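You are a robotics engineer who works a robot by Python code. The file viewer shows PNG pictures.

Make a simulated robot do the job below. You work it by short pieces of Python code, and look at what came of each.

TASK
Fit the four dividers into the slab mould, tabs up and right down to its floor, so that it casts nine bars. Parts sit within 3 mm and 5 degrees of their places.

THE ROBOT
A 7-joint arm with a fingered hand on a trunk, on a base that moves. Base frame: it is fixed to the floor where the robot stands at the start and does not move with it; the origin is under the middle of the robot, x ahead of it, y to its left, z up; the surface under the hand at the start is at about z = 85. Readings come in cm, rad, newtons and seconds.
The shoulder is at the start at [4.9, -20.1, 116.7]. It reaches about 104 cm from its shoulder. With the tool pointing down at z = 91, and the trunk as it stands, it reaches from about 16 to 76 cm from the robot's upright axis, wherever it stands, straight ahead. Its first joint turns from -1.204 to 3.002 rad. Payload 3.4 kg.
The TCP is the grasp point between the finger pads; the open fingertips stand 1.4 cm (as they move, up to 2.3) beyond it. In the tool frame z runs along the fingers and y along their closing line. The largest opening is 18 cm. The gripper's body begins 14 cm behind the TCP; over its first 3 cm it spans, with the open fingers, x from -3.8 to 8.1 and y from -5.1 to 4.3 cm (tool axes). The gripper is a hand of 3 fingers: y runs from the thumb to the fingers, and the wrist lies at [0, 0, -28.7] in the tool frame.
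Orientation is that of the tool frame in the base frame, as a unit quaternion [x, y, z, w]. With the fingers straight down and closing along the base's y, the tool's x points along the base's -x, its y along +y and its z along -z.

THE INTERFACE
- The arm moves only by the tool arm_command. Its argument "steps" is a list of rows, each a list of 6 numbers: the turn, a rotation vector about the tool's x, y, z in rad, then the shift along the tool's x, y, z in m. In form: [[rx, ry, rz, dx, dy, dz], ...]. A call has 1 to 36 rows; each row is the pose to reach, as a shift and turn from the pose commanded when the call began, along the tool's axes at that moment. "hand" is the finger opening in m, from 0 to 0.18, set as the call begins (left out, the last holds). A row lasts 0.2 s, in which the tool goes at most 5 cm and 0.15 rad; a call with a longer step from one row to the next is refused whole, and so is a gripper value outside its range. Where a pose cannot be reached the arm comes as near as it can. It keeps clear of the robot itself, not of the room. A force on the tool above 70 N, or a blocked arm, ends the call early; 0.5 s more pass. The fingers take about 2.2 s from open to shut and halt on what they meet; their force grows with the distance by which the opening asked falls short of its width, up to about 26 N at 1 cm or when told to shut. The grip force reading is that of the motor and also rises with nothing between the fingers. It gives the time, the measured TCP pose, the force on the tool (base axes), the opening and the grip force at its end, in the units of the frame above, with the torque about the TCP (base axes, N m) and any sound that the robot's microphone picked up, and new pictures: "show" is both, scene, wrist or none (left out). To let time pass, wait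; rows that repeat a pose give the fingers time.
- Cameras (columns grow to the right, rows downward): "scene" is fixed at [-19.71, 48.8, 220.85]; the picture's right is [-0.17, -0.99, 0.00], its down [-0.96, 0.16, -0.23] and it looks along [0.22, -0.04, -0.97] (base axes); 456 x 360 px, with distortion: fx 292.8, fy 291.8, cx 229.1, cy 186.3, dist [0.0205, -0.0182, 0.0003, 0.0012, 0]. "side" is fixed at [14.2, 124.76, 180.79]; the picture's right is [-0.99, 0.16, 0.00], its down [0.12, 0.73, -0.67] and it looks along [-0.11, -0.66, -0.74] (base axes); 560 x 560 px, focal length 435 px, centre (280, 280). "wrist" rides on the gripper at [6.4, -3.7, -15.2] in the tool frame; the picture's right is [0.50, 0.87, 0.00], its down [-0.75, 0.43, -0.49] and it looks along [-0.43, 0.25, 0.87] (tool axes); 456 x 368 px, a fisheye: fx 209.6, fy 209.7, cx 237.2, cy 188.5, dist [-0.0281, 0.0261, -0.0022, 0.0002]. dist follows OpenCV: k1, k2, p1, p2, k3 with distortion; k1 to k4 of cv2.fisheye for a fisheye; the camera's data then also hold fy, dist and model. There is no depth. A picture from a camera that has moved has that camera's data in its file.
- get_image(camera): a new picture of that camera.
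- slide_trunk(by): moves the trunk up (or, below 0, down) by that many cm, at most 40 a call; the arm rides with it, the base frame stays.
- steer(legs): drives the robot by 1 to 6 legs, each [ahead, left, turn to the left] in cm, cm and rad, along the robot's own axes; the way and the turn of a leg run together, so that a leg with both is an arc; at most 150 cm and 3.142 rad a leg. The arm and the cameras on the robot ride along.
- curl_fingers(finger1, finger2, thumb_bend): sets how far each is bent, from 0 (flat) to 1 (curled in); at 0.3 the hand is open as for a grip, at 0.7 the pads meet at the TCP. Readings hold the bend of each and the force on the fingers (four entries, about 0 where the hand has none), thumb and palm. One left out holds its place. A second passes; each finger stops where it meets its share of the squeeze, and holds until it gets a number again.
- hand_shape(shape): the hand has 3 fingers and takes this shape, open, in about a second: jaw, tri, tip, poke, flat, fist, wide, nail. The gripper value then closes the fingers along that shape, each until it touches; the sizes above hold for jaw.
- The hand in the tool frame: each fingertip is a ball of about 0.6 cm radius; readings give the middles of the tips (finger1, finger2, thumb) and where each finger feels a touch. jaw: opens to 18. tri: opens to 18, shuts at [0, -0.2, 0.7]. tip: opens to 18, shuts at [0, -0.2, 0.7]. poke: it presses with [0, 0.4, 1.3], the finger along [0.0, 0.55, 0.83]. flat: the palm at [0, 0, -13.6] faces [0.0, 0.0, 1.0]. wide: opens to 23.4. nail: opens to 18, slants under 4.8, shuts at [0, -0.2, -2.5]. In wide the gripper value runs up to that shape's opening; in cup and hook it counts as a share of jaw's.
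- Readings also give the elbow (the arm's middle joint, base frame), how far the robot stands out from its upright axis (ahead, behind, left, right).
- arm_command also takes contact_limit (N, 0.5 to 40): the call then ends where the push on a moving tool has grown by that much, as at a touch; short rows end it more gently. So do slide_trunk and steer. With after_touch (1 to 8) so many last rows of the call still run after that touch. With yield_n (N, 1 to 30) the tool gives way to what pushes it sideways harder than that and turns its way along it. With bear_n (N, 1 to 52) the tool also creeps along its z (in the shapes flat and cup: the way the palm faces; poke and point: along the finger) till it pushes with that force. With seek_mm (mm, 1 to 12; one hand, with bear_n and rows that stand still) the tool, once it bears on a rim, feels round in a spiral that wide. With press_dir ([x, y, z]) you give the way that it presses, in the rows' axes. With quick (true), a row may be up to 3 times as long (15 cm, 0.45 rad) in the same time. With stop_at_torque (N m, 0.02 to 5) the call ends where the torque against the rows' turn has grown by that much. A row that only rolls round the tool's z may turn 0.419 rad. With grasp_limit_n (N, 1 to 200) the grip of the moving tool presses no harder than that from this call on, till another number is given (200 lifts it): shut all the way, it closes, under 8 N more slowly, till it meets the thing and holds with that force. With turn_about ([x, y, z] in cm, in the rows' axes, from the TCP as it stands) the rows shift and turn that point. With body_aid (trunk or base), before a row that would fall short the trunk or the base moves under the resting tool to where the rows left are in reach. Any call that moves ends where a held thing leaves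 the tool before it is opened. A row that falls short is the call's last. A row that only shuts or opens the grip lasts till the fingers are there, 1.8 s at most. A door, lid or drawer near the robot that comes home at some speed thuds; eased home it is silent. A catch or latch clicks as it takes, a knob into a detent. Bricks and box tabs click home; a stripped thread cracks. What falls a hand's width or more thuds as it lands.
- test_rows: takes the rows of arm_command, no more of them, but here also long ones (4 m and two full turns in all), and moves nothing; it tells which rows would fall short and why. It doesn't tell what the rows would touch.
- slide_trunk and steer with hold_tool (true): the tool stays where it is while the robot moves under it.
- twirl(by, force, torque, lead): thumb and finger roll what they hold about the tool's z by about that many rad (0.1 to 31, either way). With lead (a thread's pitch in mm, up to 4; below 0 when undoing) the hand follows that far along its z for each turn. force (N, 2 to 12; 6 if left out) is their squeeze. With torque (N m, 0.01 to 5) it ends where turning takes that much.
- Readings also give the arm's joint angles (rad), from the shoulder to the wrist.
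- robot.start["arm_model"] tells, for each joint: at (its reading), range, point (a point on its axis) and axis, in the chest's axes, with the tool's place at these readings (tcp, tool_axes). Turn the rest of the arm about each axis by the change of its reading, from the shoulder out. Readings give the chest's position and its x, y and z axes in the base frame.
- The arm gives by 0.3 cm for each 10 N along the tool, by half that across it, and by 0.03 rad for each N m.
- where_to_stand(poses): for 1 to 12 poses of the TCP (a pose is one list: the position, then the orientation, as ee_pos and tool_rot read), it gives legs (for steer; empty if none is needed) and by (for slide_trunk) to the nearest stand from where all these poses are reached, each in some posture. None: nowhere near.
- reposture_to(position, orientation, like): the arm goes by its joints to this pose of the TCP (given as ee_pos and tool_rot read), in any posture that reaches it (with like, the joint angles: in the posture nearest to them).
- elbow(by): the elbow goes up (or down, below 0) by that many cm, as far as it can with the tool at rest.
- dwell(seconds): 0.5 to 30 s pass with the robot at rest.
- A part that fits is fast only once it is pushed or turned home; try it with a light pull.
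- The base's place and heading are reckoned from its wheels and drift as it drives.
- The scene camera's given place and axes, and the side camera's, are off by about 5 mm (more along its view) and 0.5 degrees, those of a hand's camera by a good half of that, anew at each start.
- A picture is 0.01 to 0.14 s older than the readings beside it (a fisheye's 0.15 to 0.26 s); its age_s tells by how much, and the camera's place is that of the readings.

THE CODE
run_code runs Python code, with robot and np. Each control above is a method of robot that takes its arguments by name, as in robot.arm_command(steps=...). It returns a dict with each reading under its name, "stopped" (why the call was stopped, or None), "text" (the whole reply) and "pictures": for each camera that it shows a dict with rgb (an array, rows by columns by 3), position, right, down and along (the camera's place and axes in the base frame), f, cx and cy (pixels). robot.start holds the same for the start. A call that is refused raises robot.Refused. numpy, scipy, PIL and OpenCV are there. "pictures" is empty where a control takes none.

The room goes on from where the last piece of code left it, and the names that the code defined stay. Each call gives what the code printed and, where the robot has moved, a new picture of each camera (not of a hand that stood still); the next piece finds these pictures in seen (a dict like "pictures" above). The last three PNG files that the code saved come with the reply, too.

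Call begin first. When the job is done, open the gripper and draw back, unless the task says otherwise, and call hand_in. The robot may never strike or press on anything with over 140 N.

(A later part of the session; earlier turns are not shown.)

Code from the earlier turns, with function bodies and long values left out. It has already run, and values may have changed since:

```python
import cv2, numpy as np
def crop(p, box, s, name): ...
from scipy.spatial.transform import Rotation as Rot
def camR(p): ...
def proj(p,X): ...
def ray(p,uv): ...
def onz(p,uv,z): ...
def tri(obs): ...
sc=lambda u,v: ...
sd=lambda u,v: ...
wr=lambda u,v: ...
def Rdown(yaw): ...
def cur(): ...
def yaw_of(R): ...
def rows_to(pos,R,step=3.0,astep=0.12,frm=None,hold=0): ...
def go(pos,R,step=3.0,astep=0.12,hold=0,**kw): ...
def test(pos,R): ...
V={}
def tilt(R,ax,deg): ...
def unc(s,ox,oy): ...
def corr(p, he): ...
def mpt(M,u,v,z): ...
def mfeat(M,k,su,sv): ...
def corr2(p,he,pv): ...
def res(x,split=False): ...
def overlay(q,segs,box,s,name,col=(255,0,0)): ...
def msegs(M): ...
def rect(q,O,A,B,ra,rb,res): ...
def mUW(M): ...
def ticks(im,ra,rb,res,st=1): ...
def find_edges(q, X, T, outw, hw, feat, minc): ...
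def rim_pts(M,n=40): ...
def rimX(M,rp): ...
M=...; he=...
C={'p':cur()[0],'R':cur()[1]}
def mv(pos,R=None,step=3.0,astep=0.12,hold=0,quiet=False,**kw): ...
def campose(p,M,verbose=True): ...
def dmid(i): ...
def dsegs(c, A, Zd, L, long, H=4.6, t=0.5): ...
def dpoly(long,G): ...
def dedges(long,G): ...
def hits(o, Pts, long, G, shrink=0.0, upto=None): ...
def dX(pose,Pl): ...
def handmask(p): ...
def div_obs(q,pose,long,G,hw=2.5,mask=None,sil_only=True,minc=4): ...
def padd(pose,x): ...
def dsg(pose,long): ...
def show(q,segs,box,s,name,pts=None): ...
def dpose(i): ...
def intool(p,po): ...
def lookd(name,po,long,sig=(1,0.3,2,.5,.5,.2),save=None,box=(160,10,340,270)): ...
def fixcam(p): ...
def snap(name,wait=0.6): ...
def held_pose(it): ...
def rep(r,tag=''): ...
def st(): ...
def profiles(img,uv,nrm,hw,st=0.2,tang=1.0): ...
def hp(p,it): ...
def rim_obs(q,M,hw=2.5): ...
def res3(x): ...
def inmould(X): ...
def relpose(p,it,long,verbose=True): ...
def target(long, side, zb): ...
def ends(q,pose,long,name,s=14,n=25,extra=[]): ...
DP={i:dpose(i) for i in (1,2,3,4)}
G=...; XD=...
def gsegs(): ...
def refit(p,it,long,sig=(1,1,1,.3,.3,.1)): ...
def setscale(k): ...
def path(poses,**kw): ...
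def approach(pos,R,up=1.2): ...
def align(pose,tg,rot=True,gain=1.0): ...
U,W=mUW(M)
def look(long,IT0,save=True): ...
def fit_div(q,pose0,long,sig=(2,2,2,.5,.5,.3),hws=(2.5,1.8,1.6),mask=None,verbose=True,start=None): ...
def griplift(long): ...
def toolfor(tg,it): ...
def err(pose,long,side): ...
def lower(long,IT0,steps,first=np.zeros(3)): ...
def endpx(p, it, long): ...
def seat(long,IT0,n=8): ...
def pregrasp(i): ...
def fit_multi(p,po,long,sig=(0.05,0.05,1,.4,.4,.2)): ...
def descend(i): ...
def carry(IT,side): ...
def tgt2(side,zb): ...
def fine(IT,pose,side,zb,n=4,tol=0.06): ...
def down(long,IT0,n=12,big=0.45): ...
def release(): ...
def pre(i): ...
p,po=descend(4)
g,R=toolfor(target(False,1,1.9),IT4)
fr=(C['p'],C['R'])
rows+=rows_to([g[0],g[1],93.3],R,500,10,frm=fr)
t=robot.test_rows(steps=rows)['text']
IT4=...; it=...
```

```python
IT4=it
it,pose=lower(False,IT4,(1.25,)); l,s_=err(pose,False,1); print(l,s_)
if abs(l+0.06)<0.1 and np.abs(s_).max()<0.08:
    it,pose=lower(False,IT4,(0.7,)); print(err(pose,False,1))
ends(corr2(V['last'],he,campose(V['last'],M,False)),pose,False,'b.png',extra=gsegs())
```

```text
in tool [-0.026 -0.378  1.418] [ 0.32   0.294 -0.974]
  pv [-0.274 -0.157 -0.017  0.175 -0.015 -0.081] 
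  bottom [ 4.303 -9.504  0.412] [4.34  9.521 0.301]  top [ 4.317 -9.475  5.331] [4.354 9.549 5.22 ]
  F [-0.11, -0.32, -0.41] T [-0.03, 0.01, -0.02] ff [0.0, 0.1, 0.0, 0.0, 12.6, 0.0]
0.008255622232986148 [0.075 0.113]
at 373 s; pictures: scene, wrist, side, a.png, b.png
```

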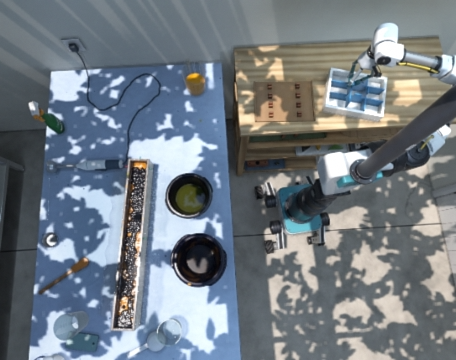

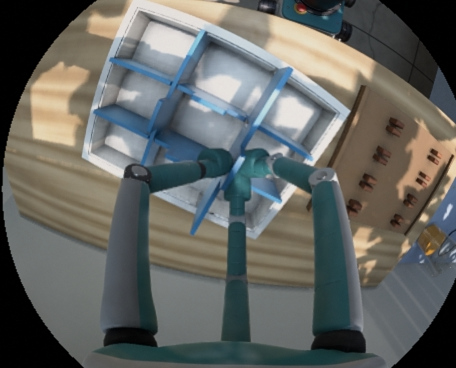

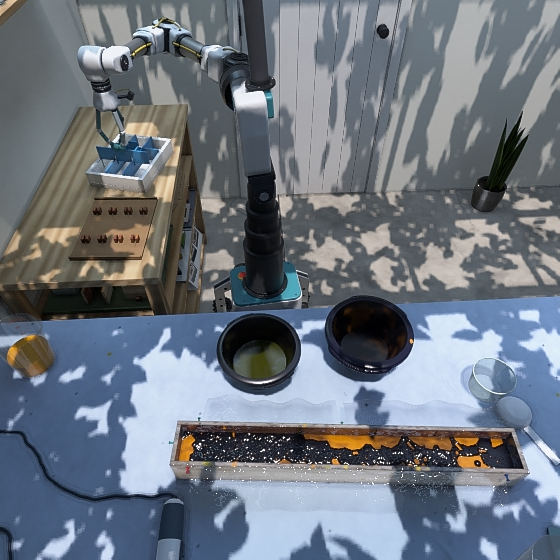

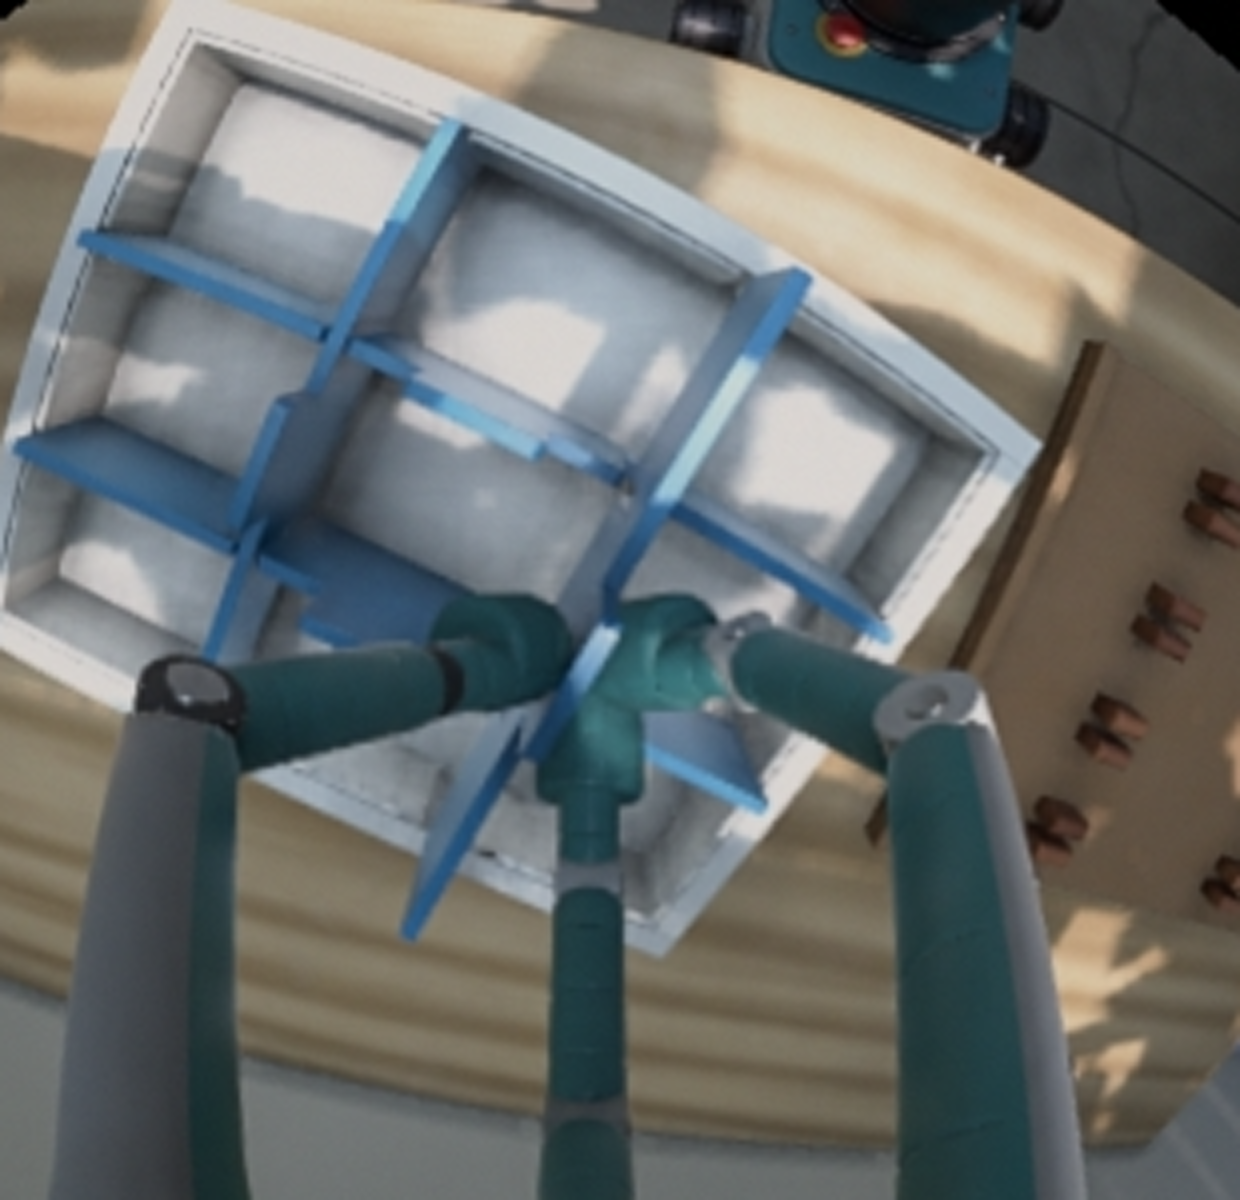

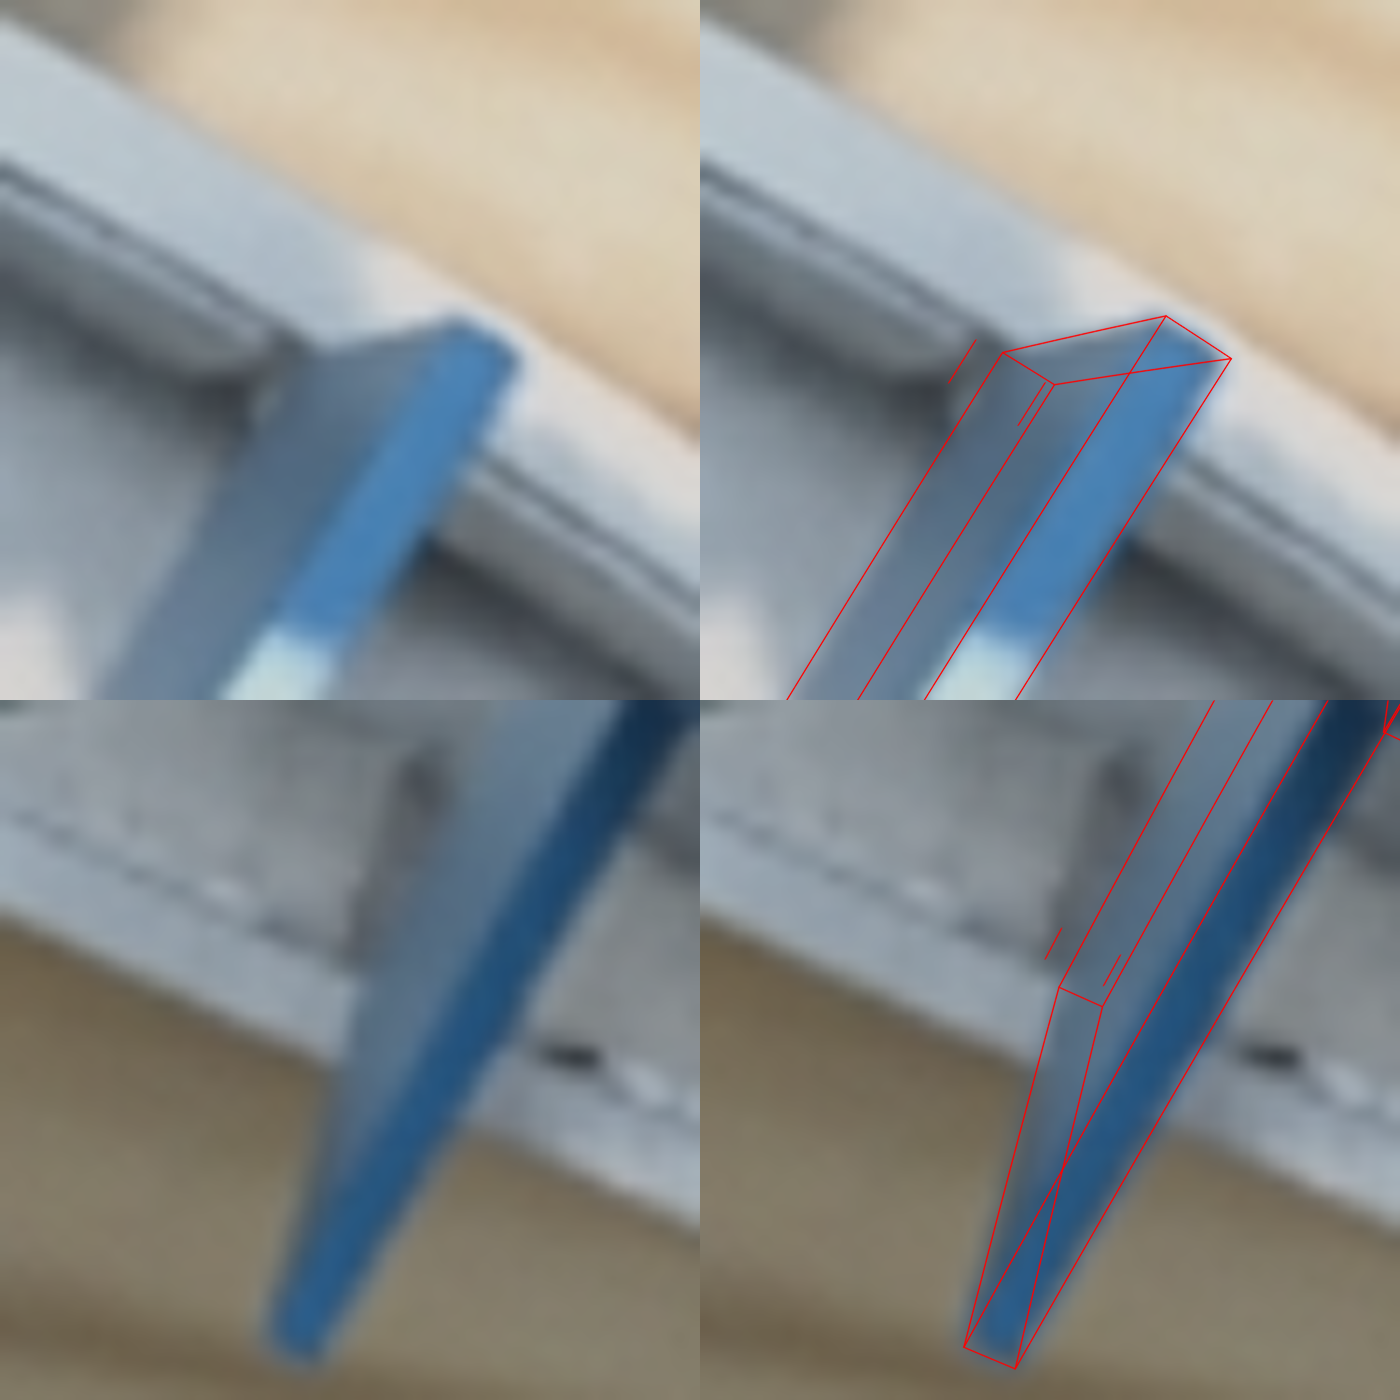

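```python
mv(C['p']-0.06*U-0.05*W+[0,0,-0.15],step=0.06,quiet=True)
it,pose=look(False,IT4,False); l,s_=err(pose,False,1); print(l,s_)
if abs(l+0.06)<0.11 and np.abs(s_).max()<0.09:
    it,pose=lower(False,IT4,(0.55,)); print(err(pose,False,1))
p=V['last']; pose,q,e=relpose(p,IT4,False); ends(q,pose,False,'b.png',extra=gsegs())
```

```text
in tool [ 0.004 -0.371  1.46 ] [ 0.33  -0.187 -0.893]
  pv [-0.289 -0.165 -0.009  0.129 -0.068 -0.081] 
  bottom [ 4.195 -9.565  0.138] [4.208 9.46  0.191]  top [ 4.211 -9.579  5.057] [4.224 9.446 5.11 ]
  F [0.15, 0.31, -0.44] T [0.01, 0.01, 0.0] ff [0.0, 0.0, 0.0, 0.0, 12.5, 0.0]
-0.05250027651003819 [-0.033 -0.019]
  in tool [ 0.024 -0.367  1.467] [ 0.411 -0.248 -0.808]
  pv [-0.35  -0.151 -0.001  0.114 -0.04   0.024] 
  bottom [ 4.219 -9.604 -0.324] [ 4.206  9.421 -0.248]  top [ 4.247 -9.623  4.595] [4.235 9.402 4.671]
  F [-0.27, -0.07, -0.64] T [0.02, 0.02, 0.0] ff [0.0, 0.0, 0.0, 0.0, 12.6, 0.0]
(np.float64(-0.09105106927011519), array([-0.009, -0.021]))
  pv [-0.35  -0.151 -0.001  0.114 -0.04   0.024] 
  bottom [ 4.229 -9.585 -0.325] [ 4.216  9.44  -0.227]  top [ 4.247 -9.61   4.593] [4.235 9.415 4.691]
at 377 s; pictures: scene, wrist, side, a.png, b.png
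```

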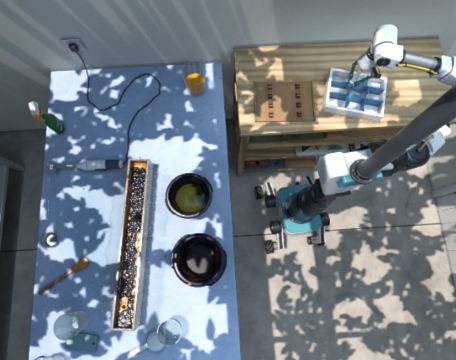

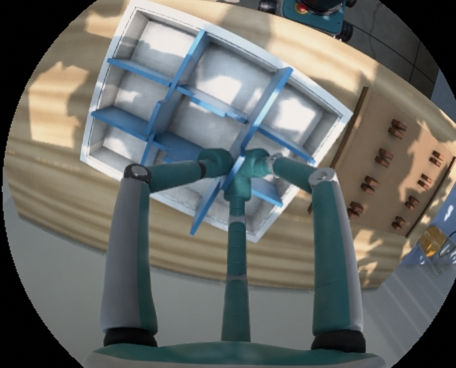

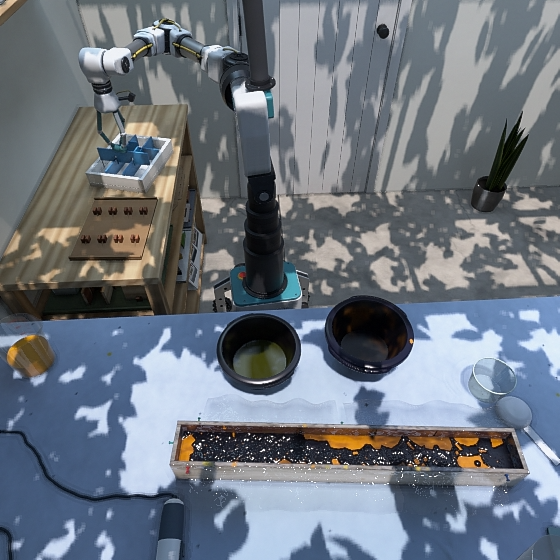

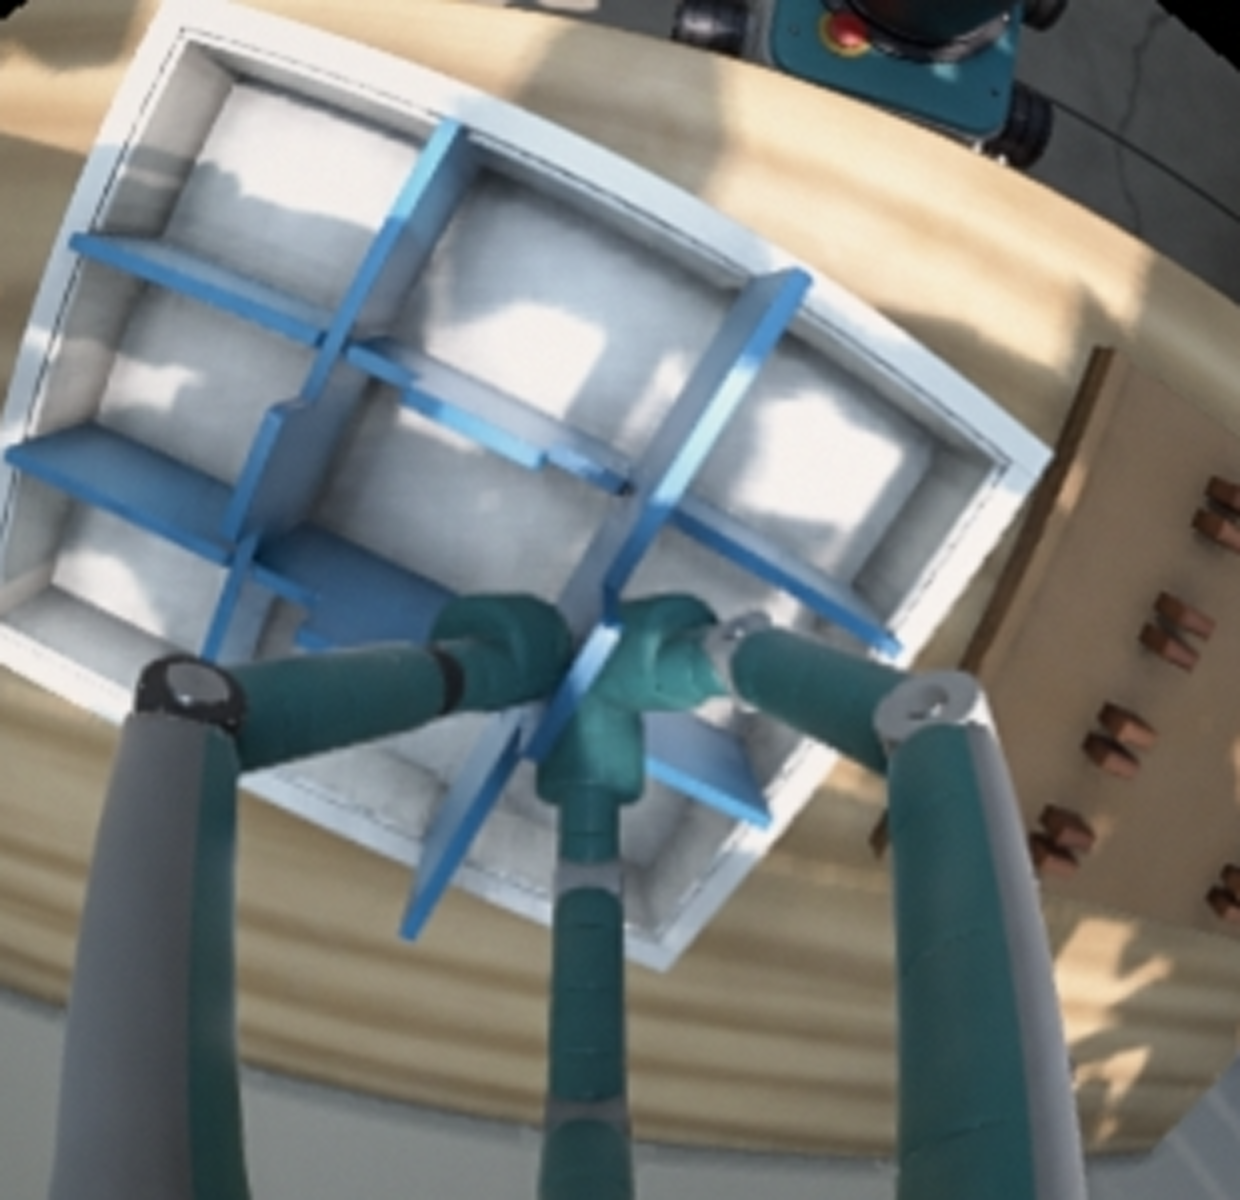

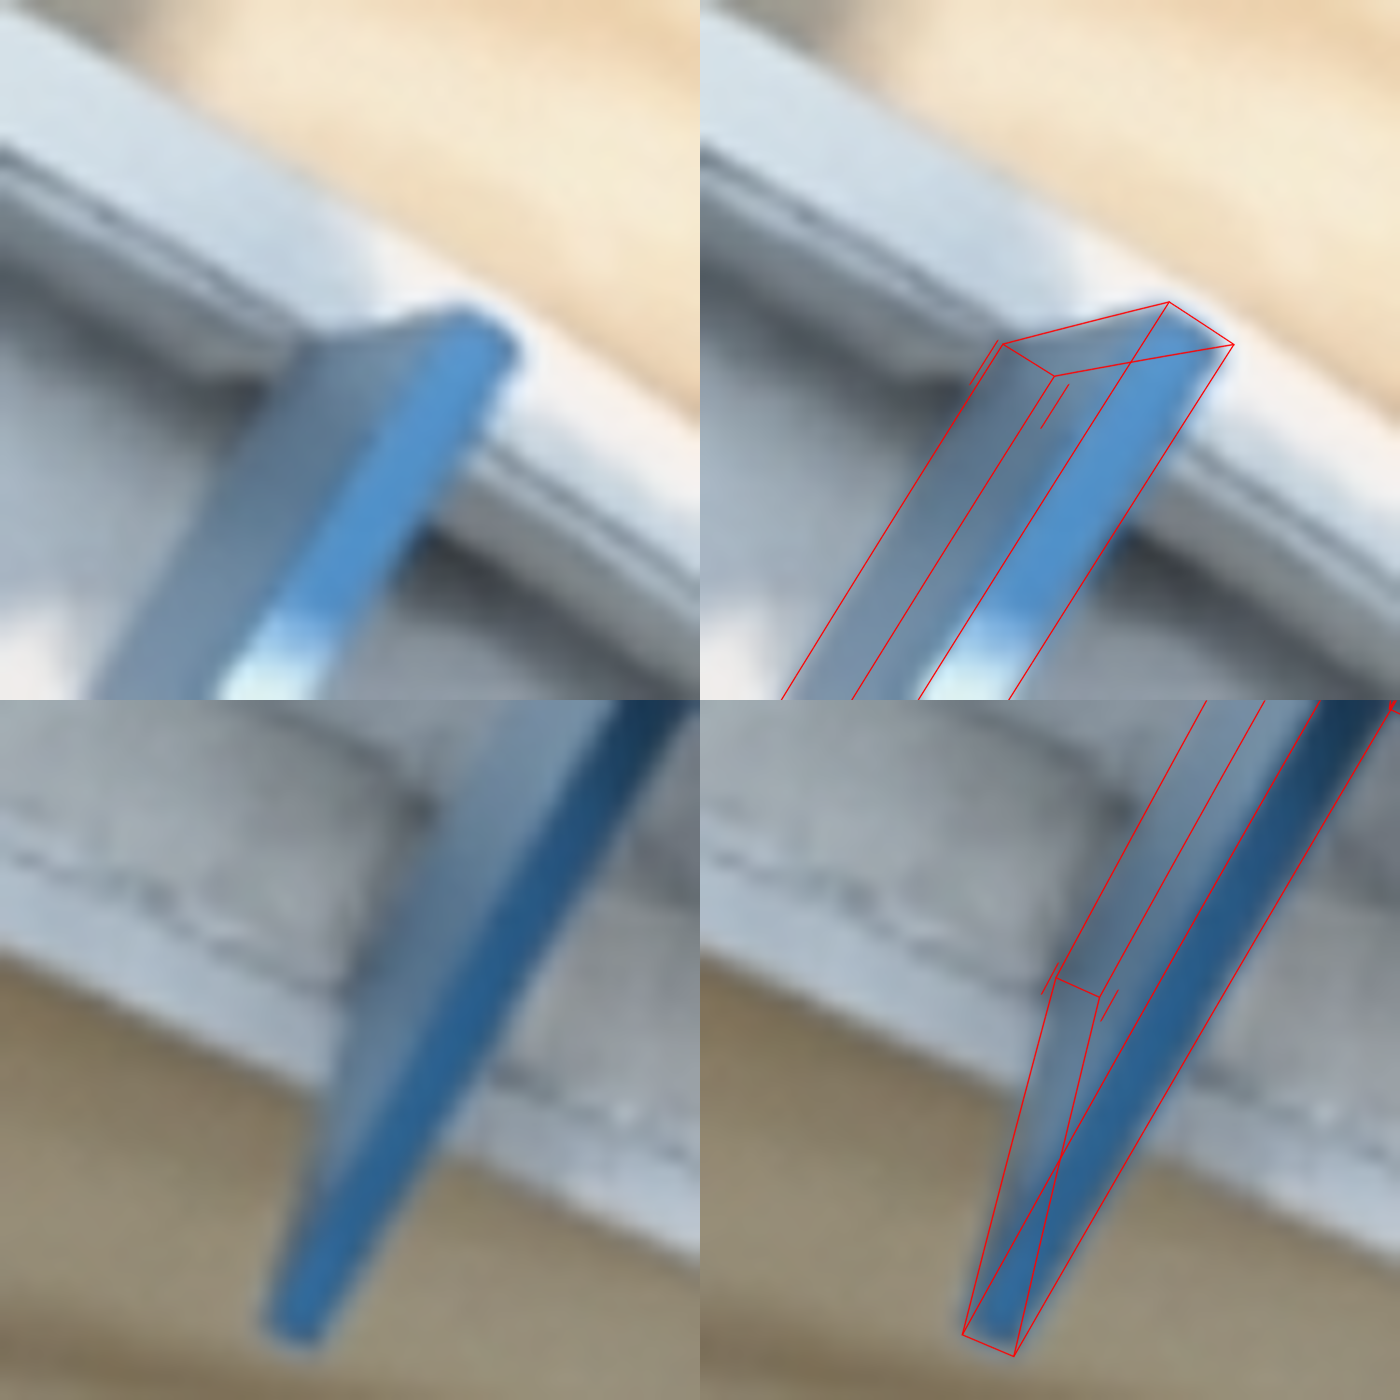

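```python
down(False,IT4,n=16)
```

```text
bottom (if held unchanged) [ 4.153 -9.56  -0.74 ] [ 4.136  9.465 -0.648] F [0.12, -0.23, -0.37] T [0.01, -0.04, 0.03]
bottom (if held unchanged) [ 4.206 -9.579 -1.287] [ 4.187  9.446 -1.192] F [-0.17, 0.23, -0.55] T [-0.01, -0.01, 0.01]
bottom (if held unchanged) [ 4.29  -9.6   -1.747] [ 4.268  9.425 -1.651] F [-0.1, -0.18, -0.44] T [-0.02, 0.01, 0.01]
bottom (if held unchanged) [ 4.24  -9.556 -2.112] [ 4.216  9.469 -2.015] F [0.21, 0.14, -0.32] T [0.01, 0.04, -0.03]
bottom (if held unchanged) [ 4.175 -9.577 -2.606] [ 4.152  9.448 -2.514] F [0.37, 0.22, -0.74] T [0.01, -0.04, 0.0]
bottom (if held unchanged) [ 4.236 -9.536 -3.052] [ 4.213  9.489 -2.957] F [0.2, 0.05, -0.4] T [-0.02, -0.01, 0.0]
bottom (if held unchanged) [ 4.295 -9.637 -3.493] [ 4.27   9.388 -3.39 ] F [0.77, -0.28, -0.48] T [-0.02, 0.02, 0.0]
bottom (if held unchanged) [ 4.299 -9.621 -3.637] [ 4.277  9.403 -3.543] F [-0.45, -0.31, -0.44] T [-0.01, -0.02, -0.01]
bottom (if held unchanged) [ 4.289 -9.646 -3.861] [ 4.267  9.379 -3.758] F [1.58, -0.69, 0.8] T [0.0, -0.02, 0.0]
bottom (if held unchanged) [ 4.296 -9.621 -3.931] [ 4.272  9.404 -3.809] F [-0.17, -0.9, 5.56] T [-0.02, 0.01, -0.01]
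at 396 s; pictures: scene, wrist, side, a.png
```

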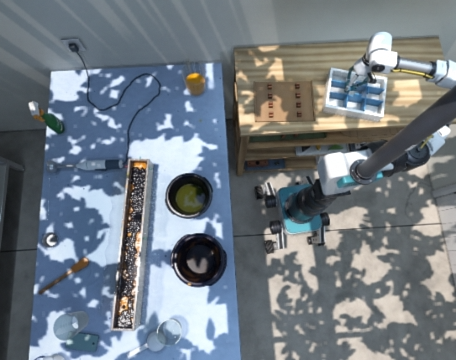

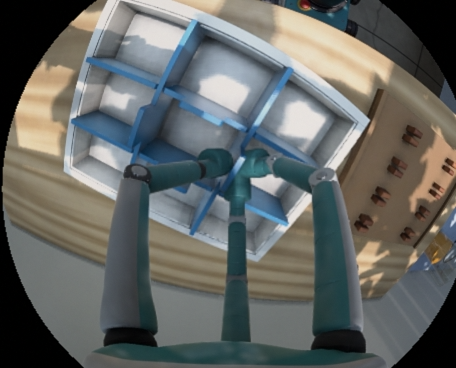

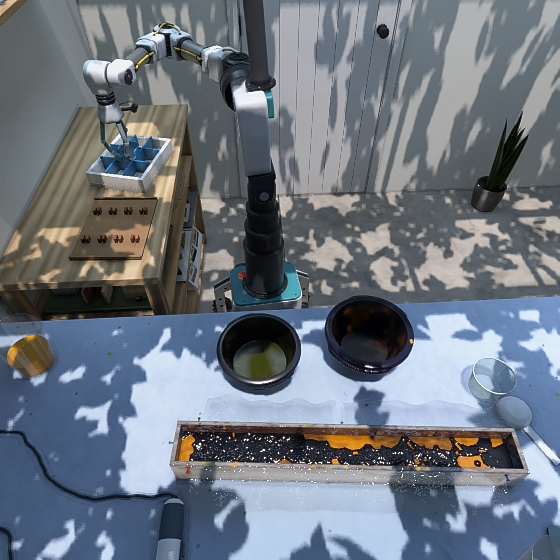

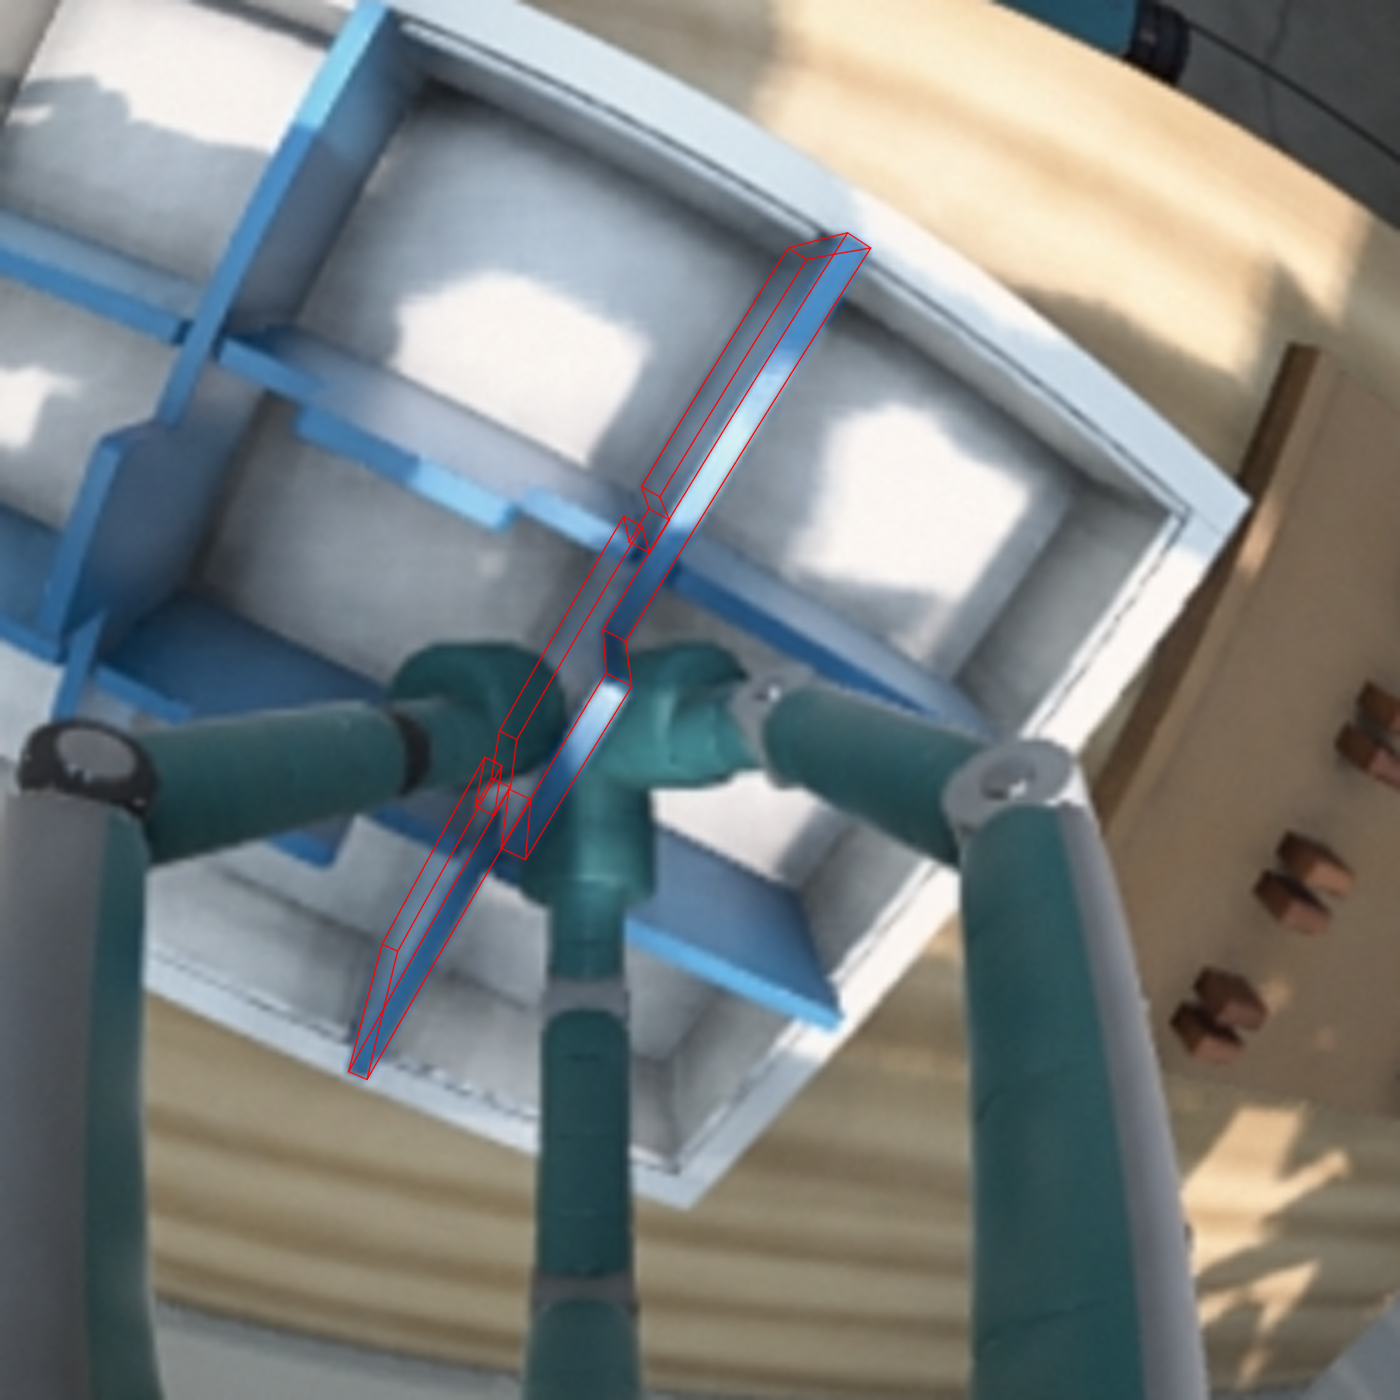

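```python
mv(C['p']+[0,0,0.2],step=0.1,quiet=True)
mv(C['p'],hold=2,hand=0.019)
mv(C['p']+[0,0,3],step=0.4,contact_limit=3)
mv([C['p'][0],C['p'][1],101],step=1.5,quiet=True)
mv(C['p'],hold=1,hand=0.18,quiet=True)
fv=[]
for k,(u,v,yaw) in enumerate([(-2,-1,-21),(0,2,24),(2,0,69),(-1,-1,-66),(-2,0,-111)]):
    if k==3: mv(mpt(M,0,0,100),Rdown(0),quiet=True)
    mv(mpt(M,u,v,99.5),Rdown(yaw),step=2,quiet=True); p=snap('f%d'%k); fv.append(corr2(p,he,campose(p,M)))
TG={('L',s_):target(True,s_,-3.88) for s_ in (1,-1)}; TG.update({('S',s_):target(False,s_,-3.88) for s_ in (1,-1)})
def topsegs(pose,long): return [(dX(pose,a),dX(pose,b)) for a,b in dedges(long,G) if min(a[2],b[2])>-0.01]
sg=sum([topsegs(t,k[0]=='L') for k,t in TG.items()],[])
show(fv[1],sg,(110,0,380,270),5,'a.png'); show(fv[3],sg,(110,0,380,270),5,'b.png'); crop(V['f0'],(110,0,390,270),5,'c.png')
```

```text
t 399.1 pos [ 48.01 -21.33  93.69] F [-0.27, 0.09, 0.62] T [0.0, -0.02, -0.02] gap 1.79 gf 0.1 ff [0.0, 0.0, 0.0, 0.0, 0.0, 0.0] stop None []
 t 401.2 pos [ 48.01 -21.5   96.64] F [-0.3, -0.2, 0.4] T [0.0, -0.03, 0.01] gap 1.79 gf 0.0 ff [0.0, 0.0, 0.0, 0.1, 0.0, 0.1] stop None []
  n 118 rms 0.11 cam-meas [-0.091 -0.16   0.382  0.184 -0.032 -0.073] meas-cmd [0. 0. 0.] [0. 0. 0.]
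  n 135 rms 0.27 cam-meas [ 0.186 -0.097  0.05   0.108  0.162 -0.183] meas-cmd [0. 0. 0.] [0. 0. 0.]
  n 120 rms 0.27 cam-meas [-0.121 -0.154  0.043  0.065  0.043 -0.095] meas-cmd [0. 0. 0.] [0. 0. 0.]
  n 123 rms 0.14 cam-meas [-0.022  0.069  0.424  0.173  0.073 -0.038] meas-cmd [0. 0. 0.] [0. 0. 0.]
  n 120 rms 0.17 cam-meas [-0.171 -0.04   0.471 -0.026  0.024 -0.103] meas-cmd [0. 0. 0.] [0. 0. 0.]
at 419 s; pictures: scene, wrist, side, a.png, b.png, c.png
```

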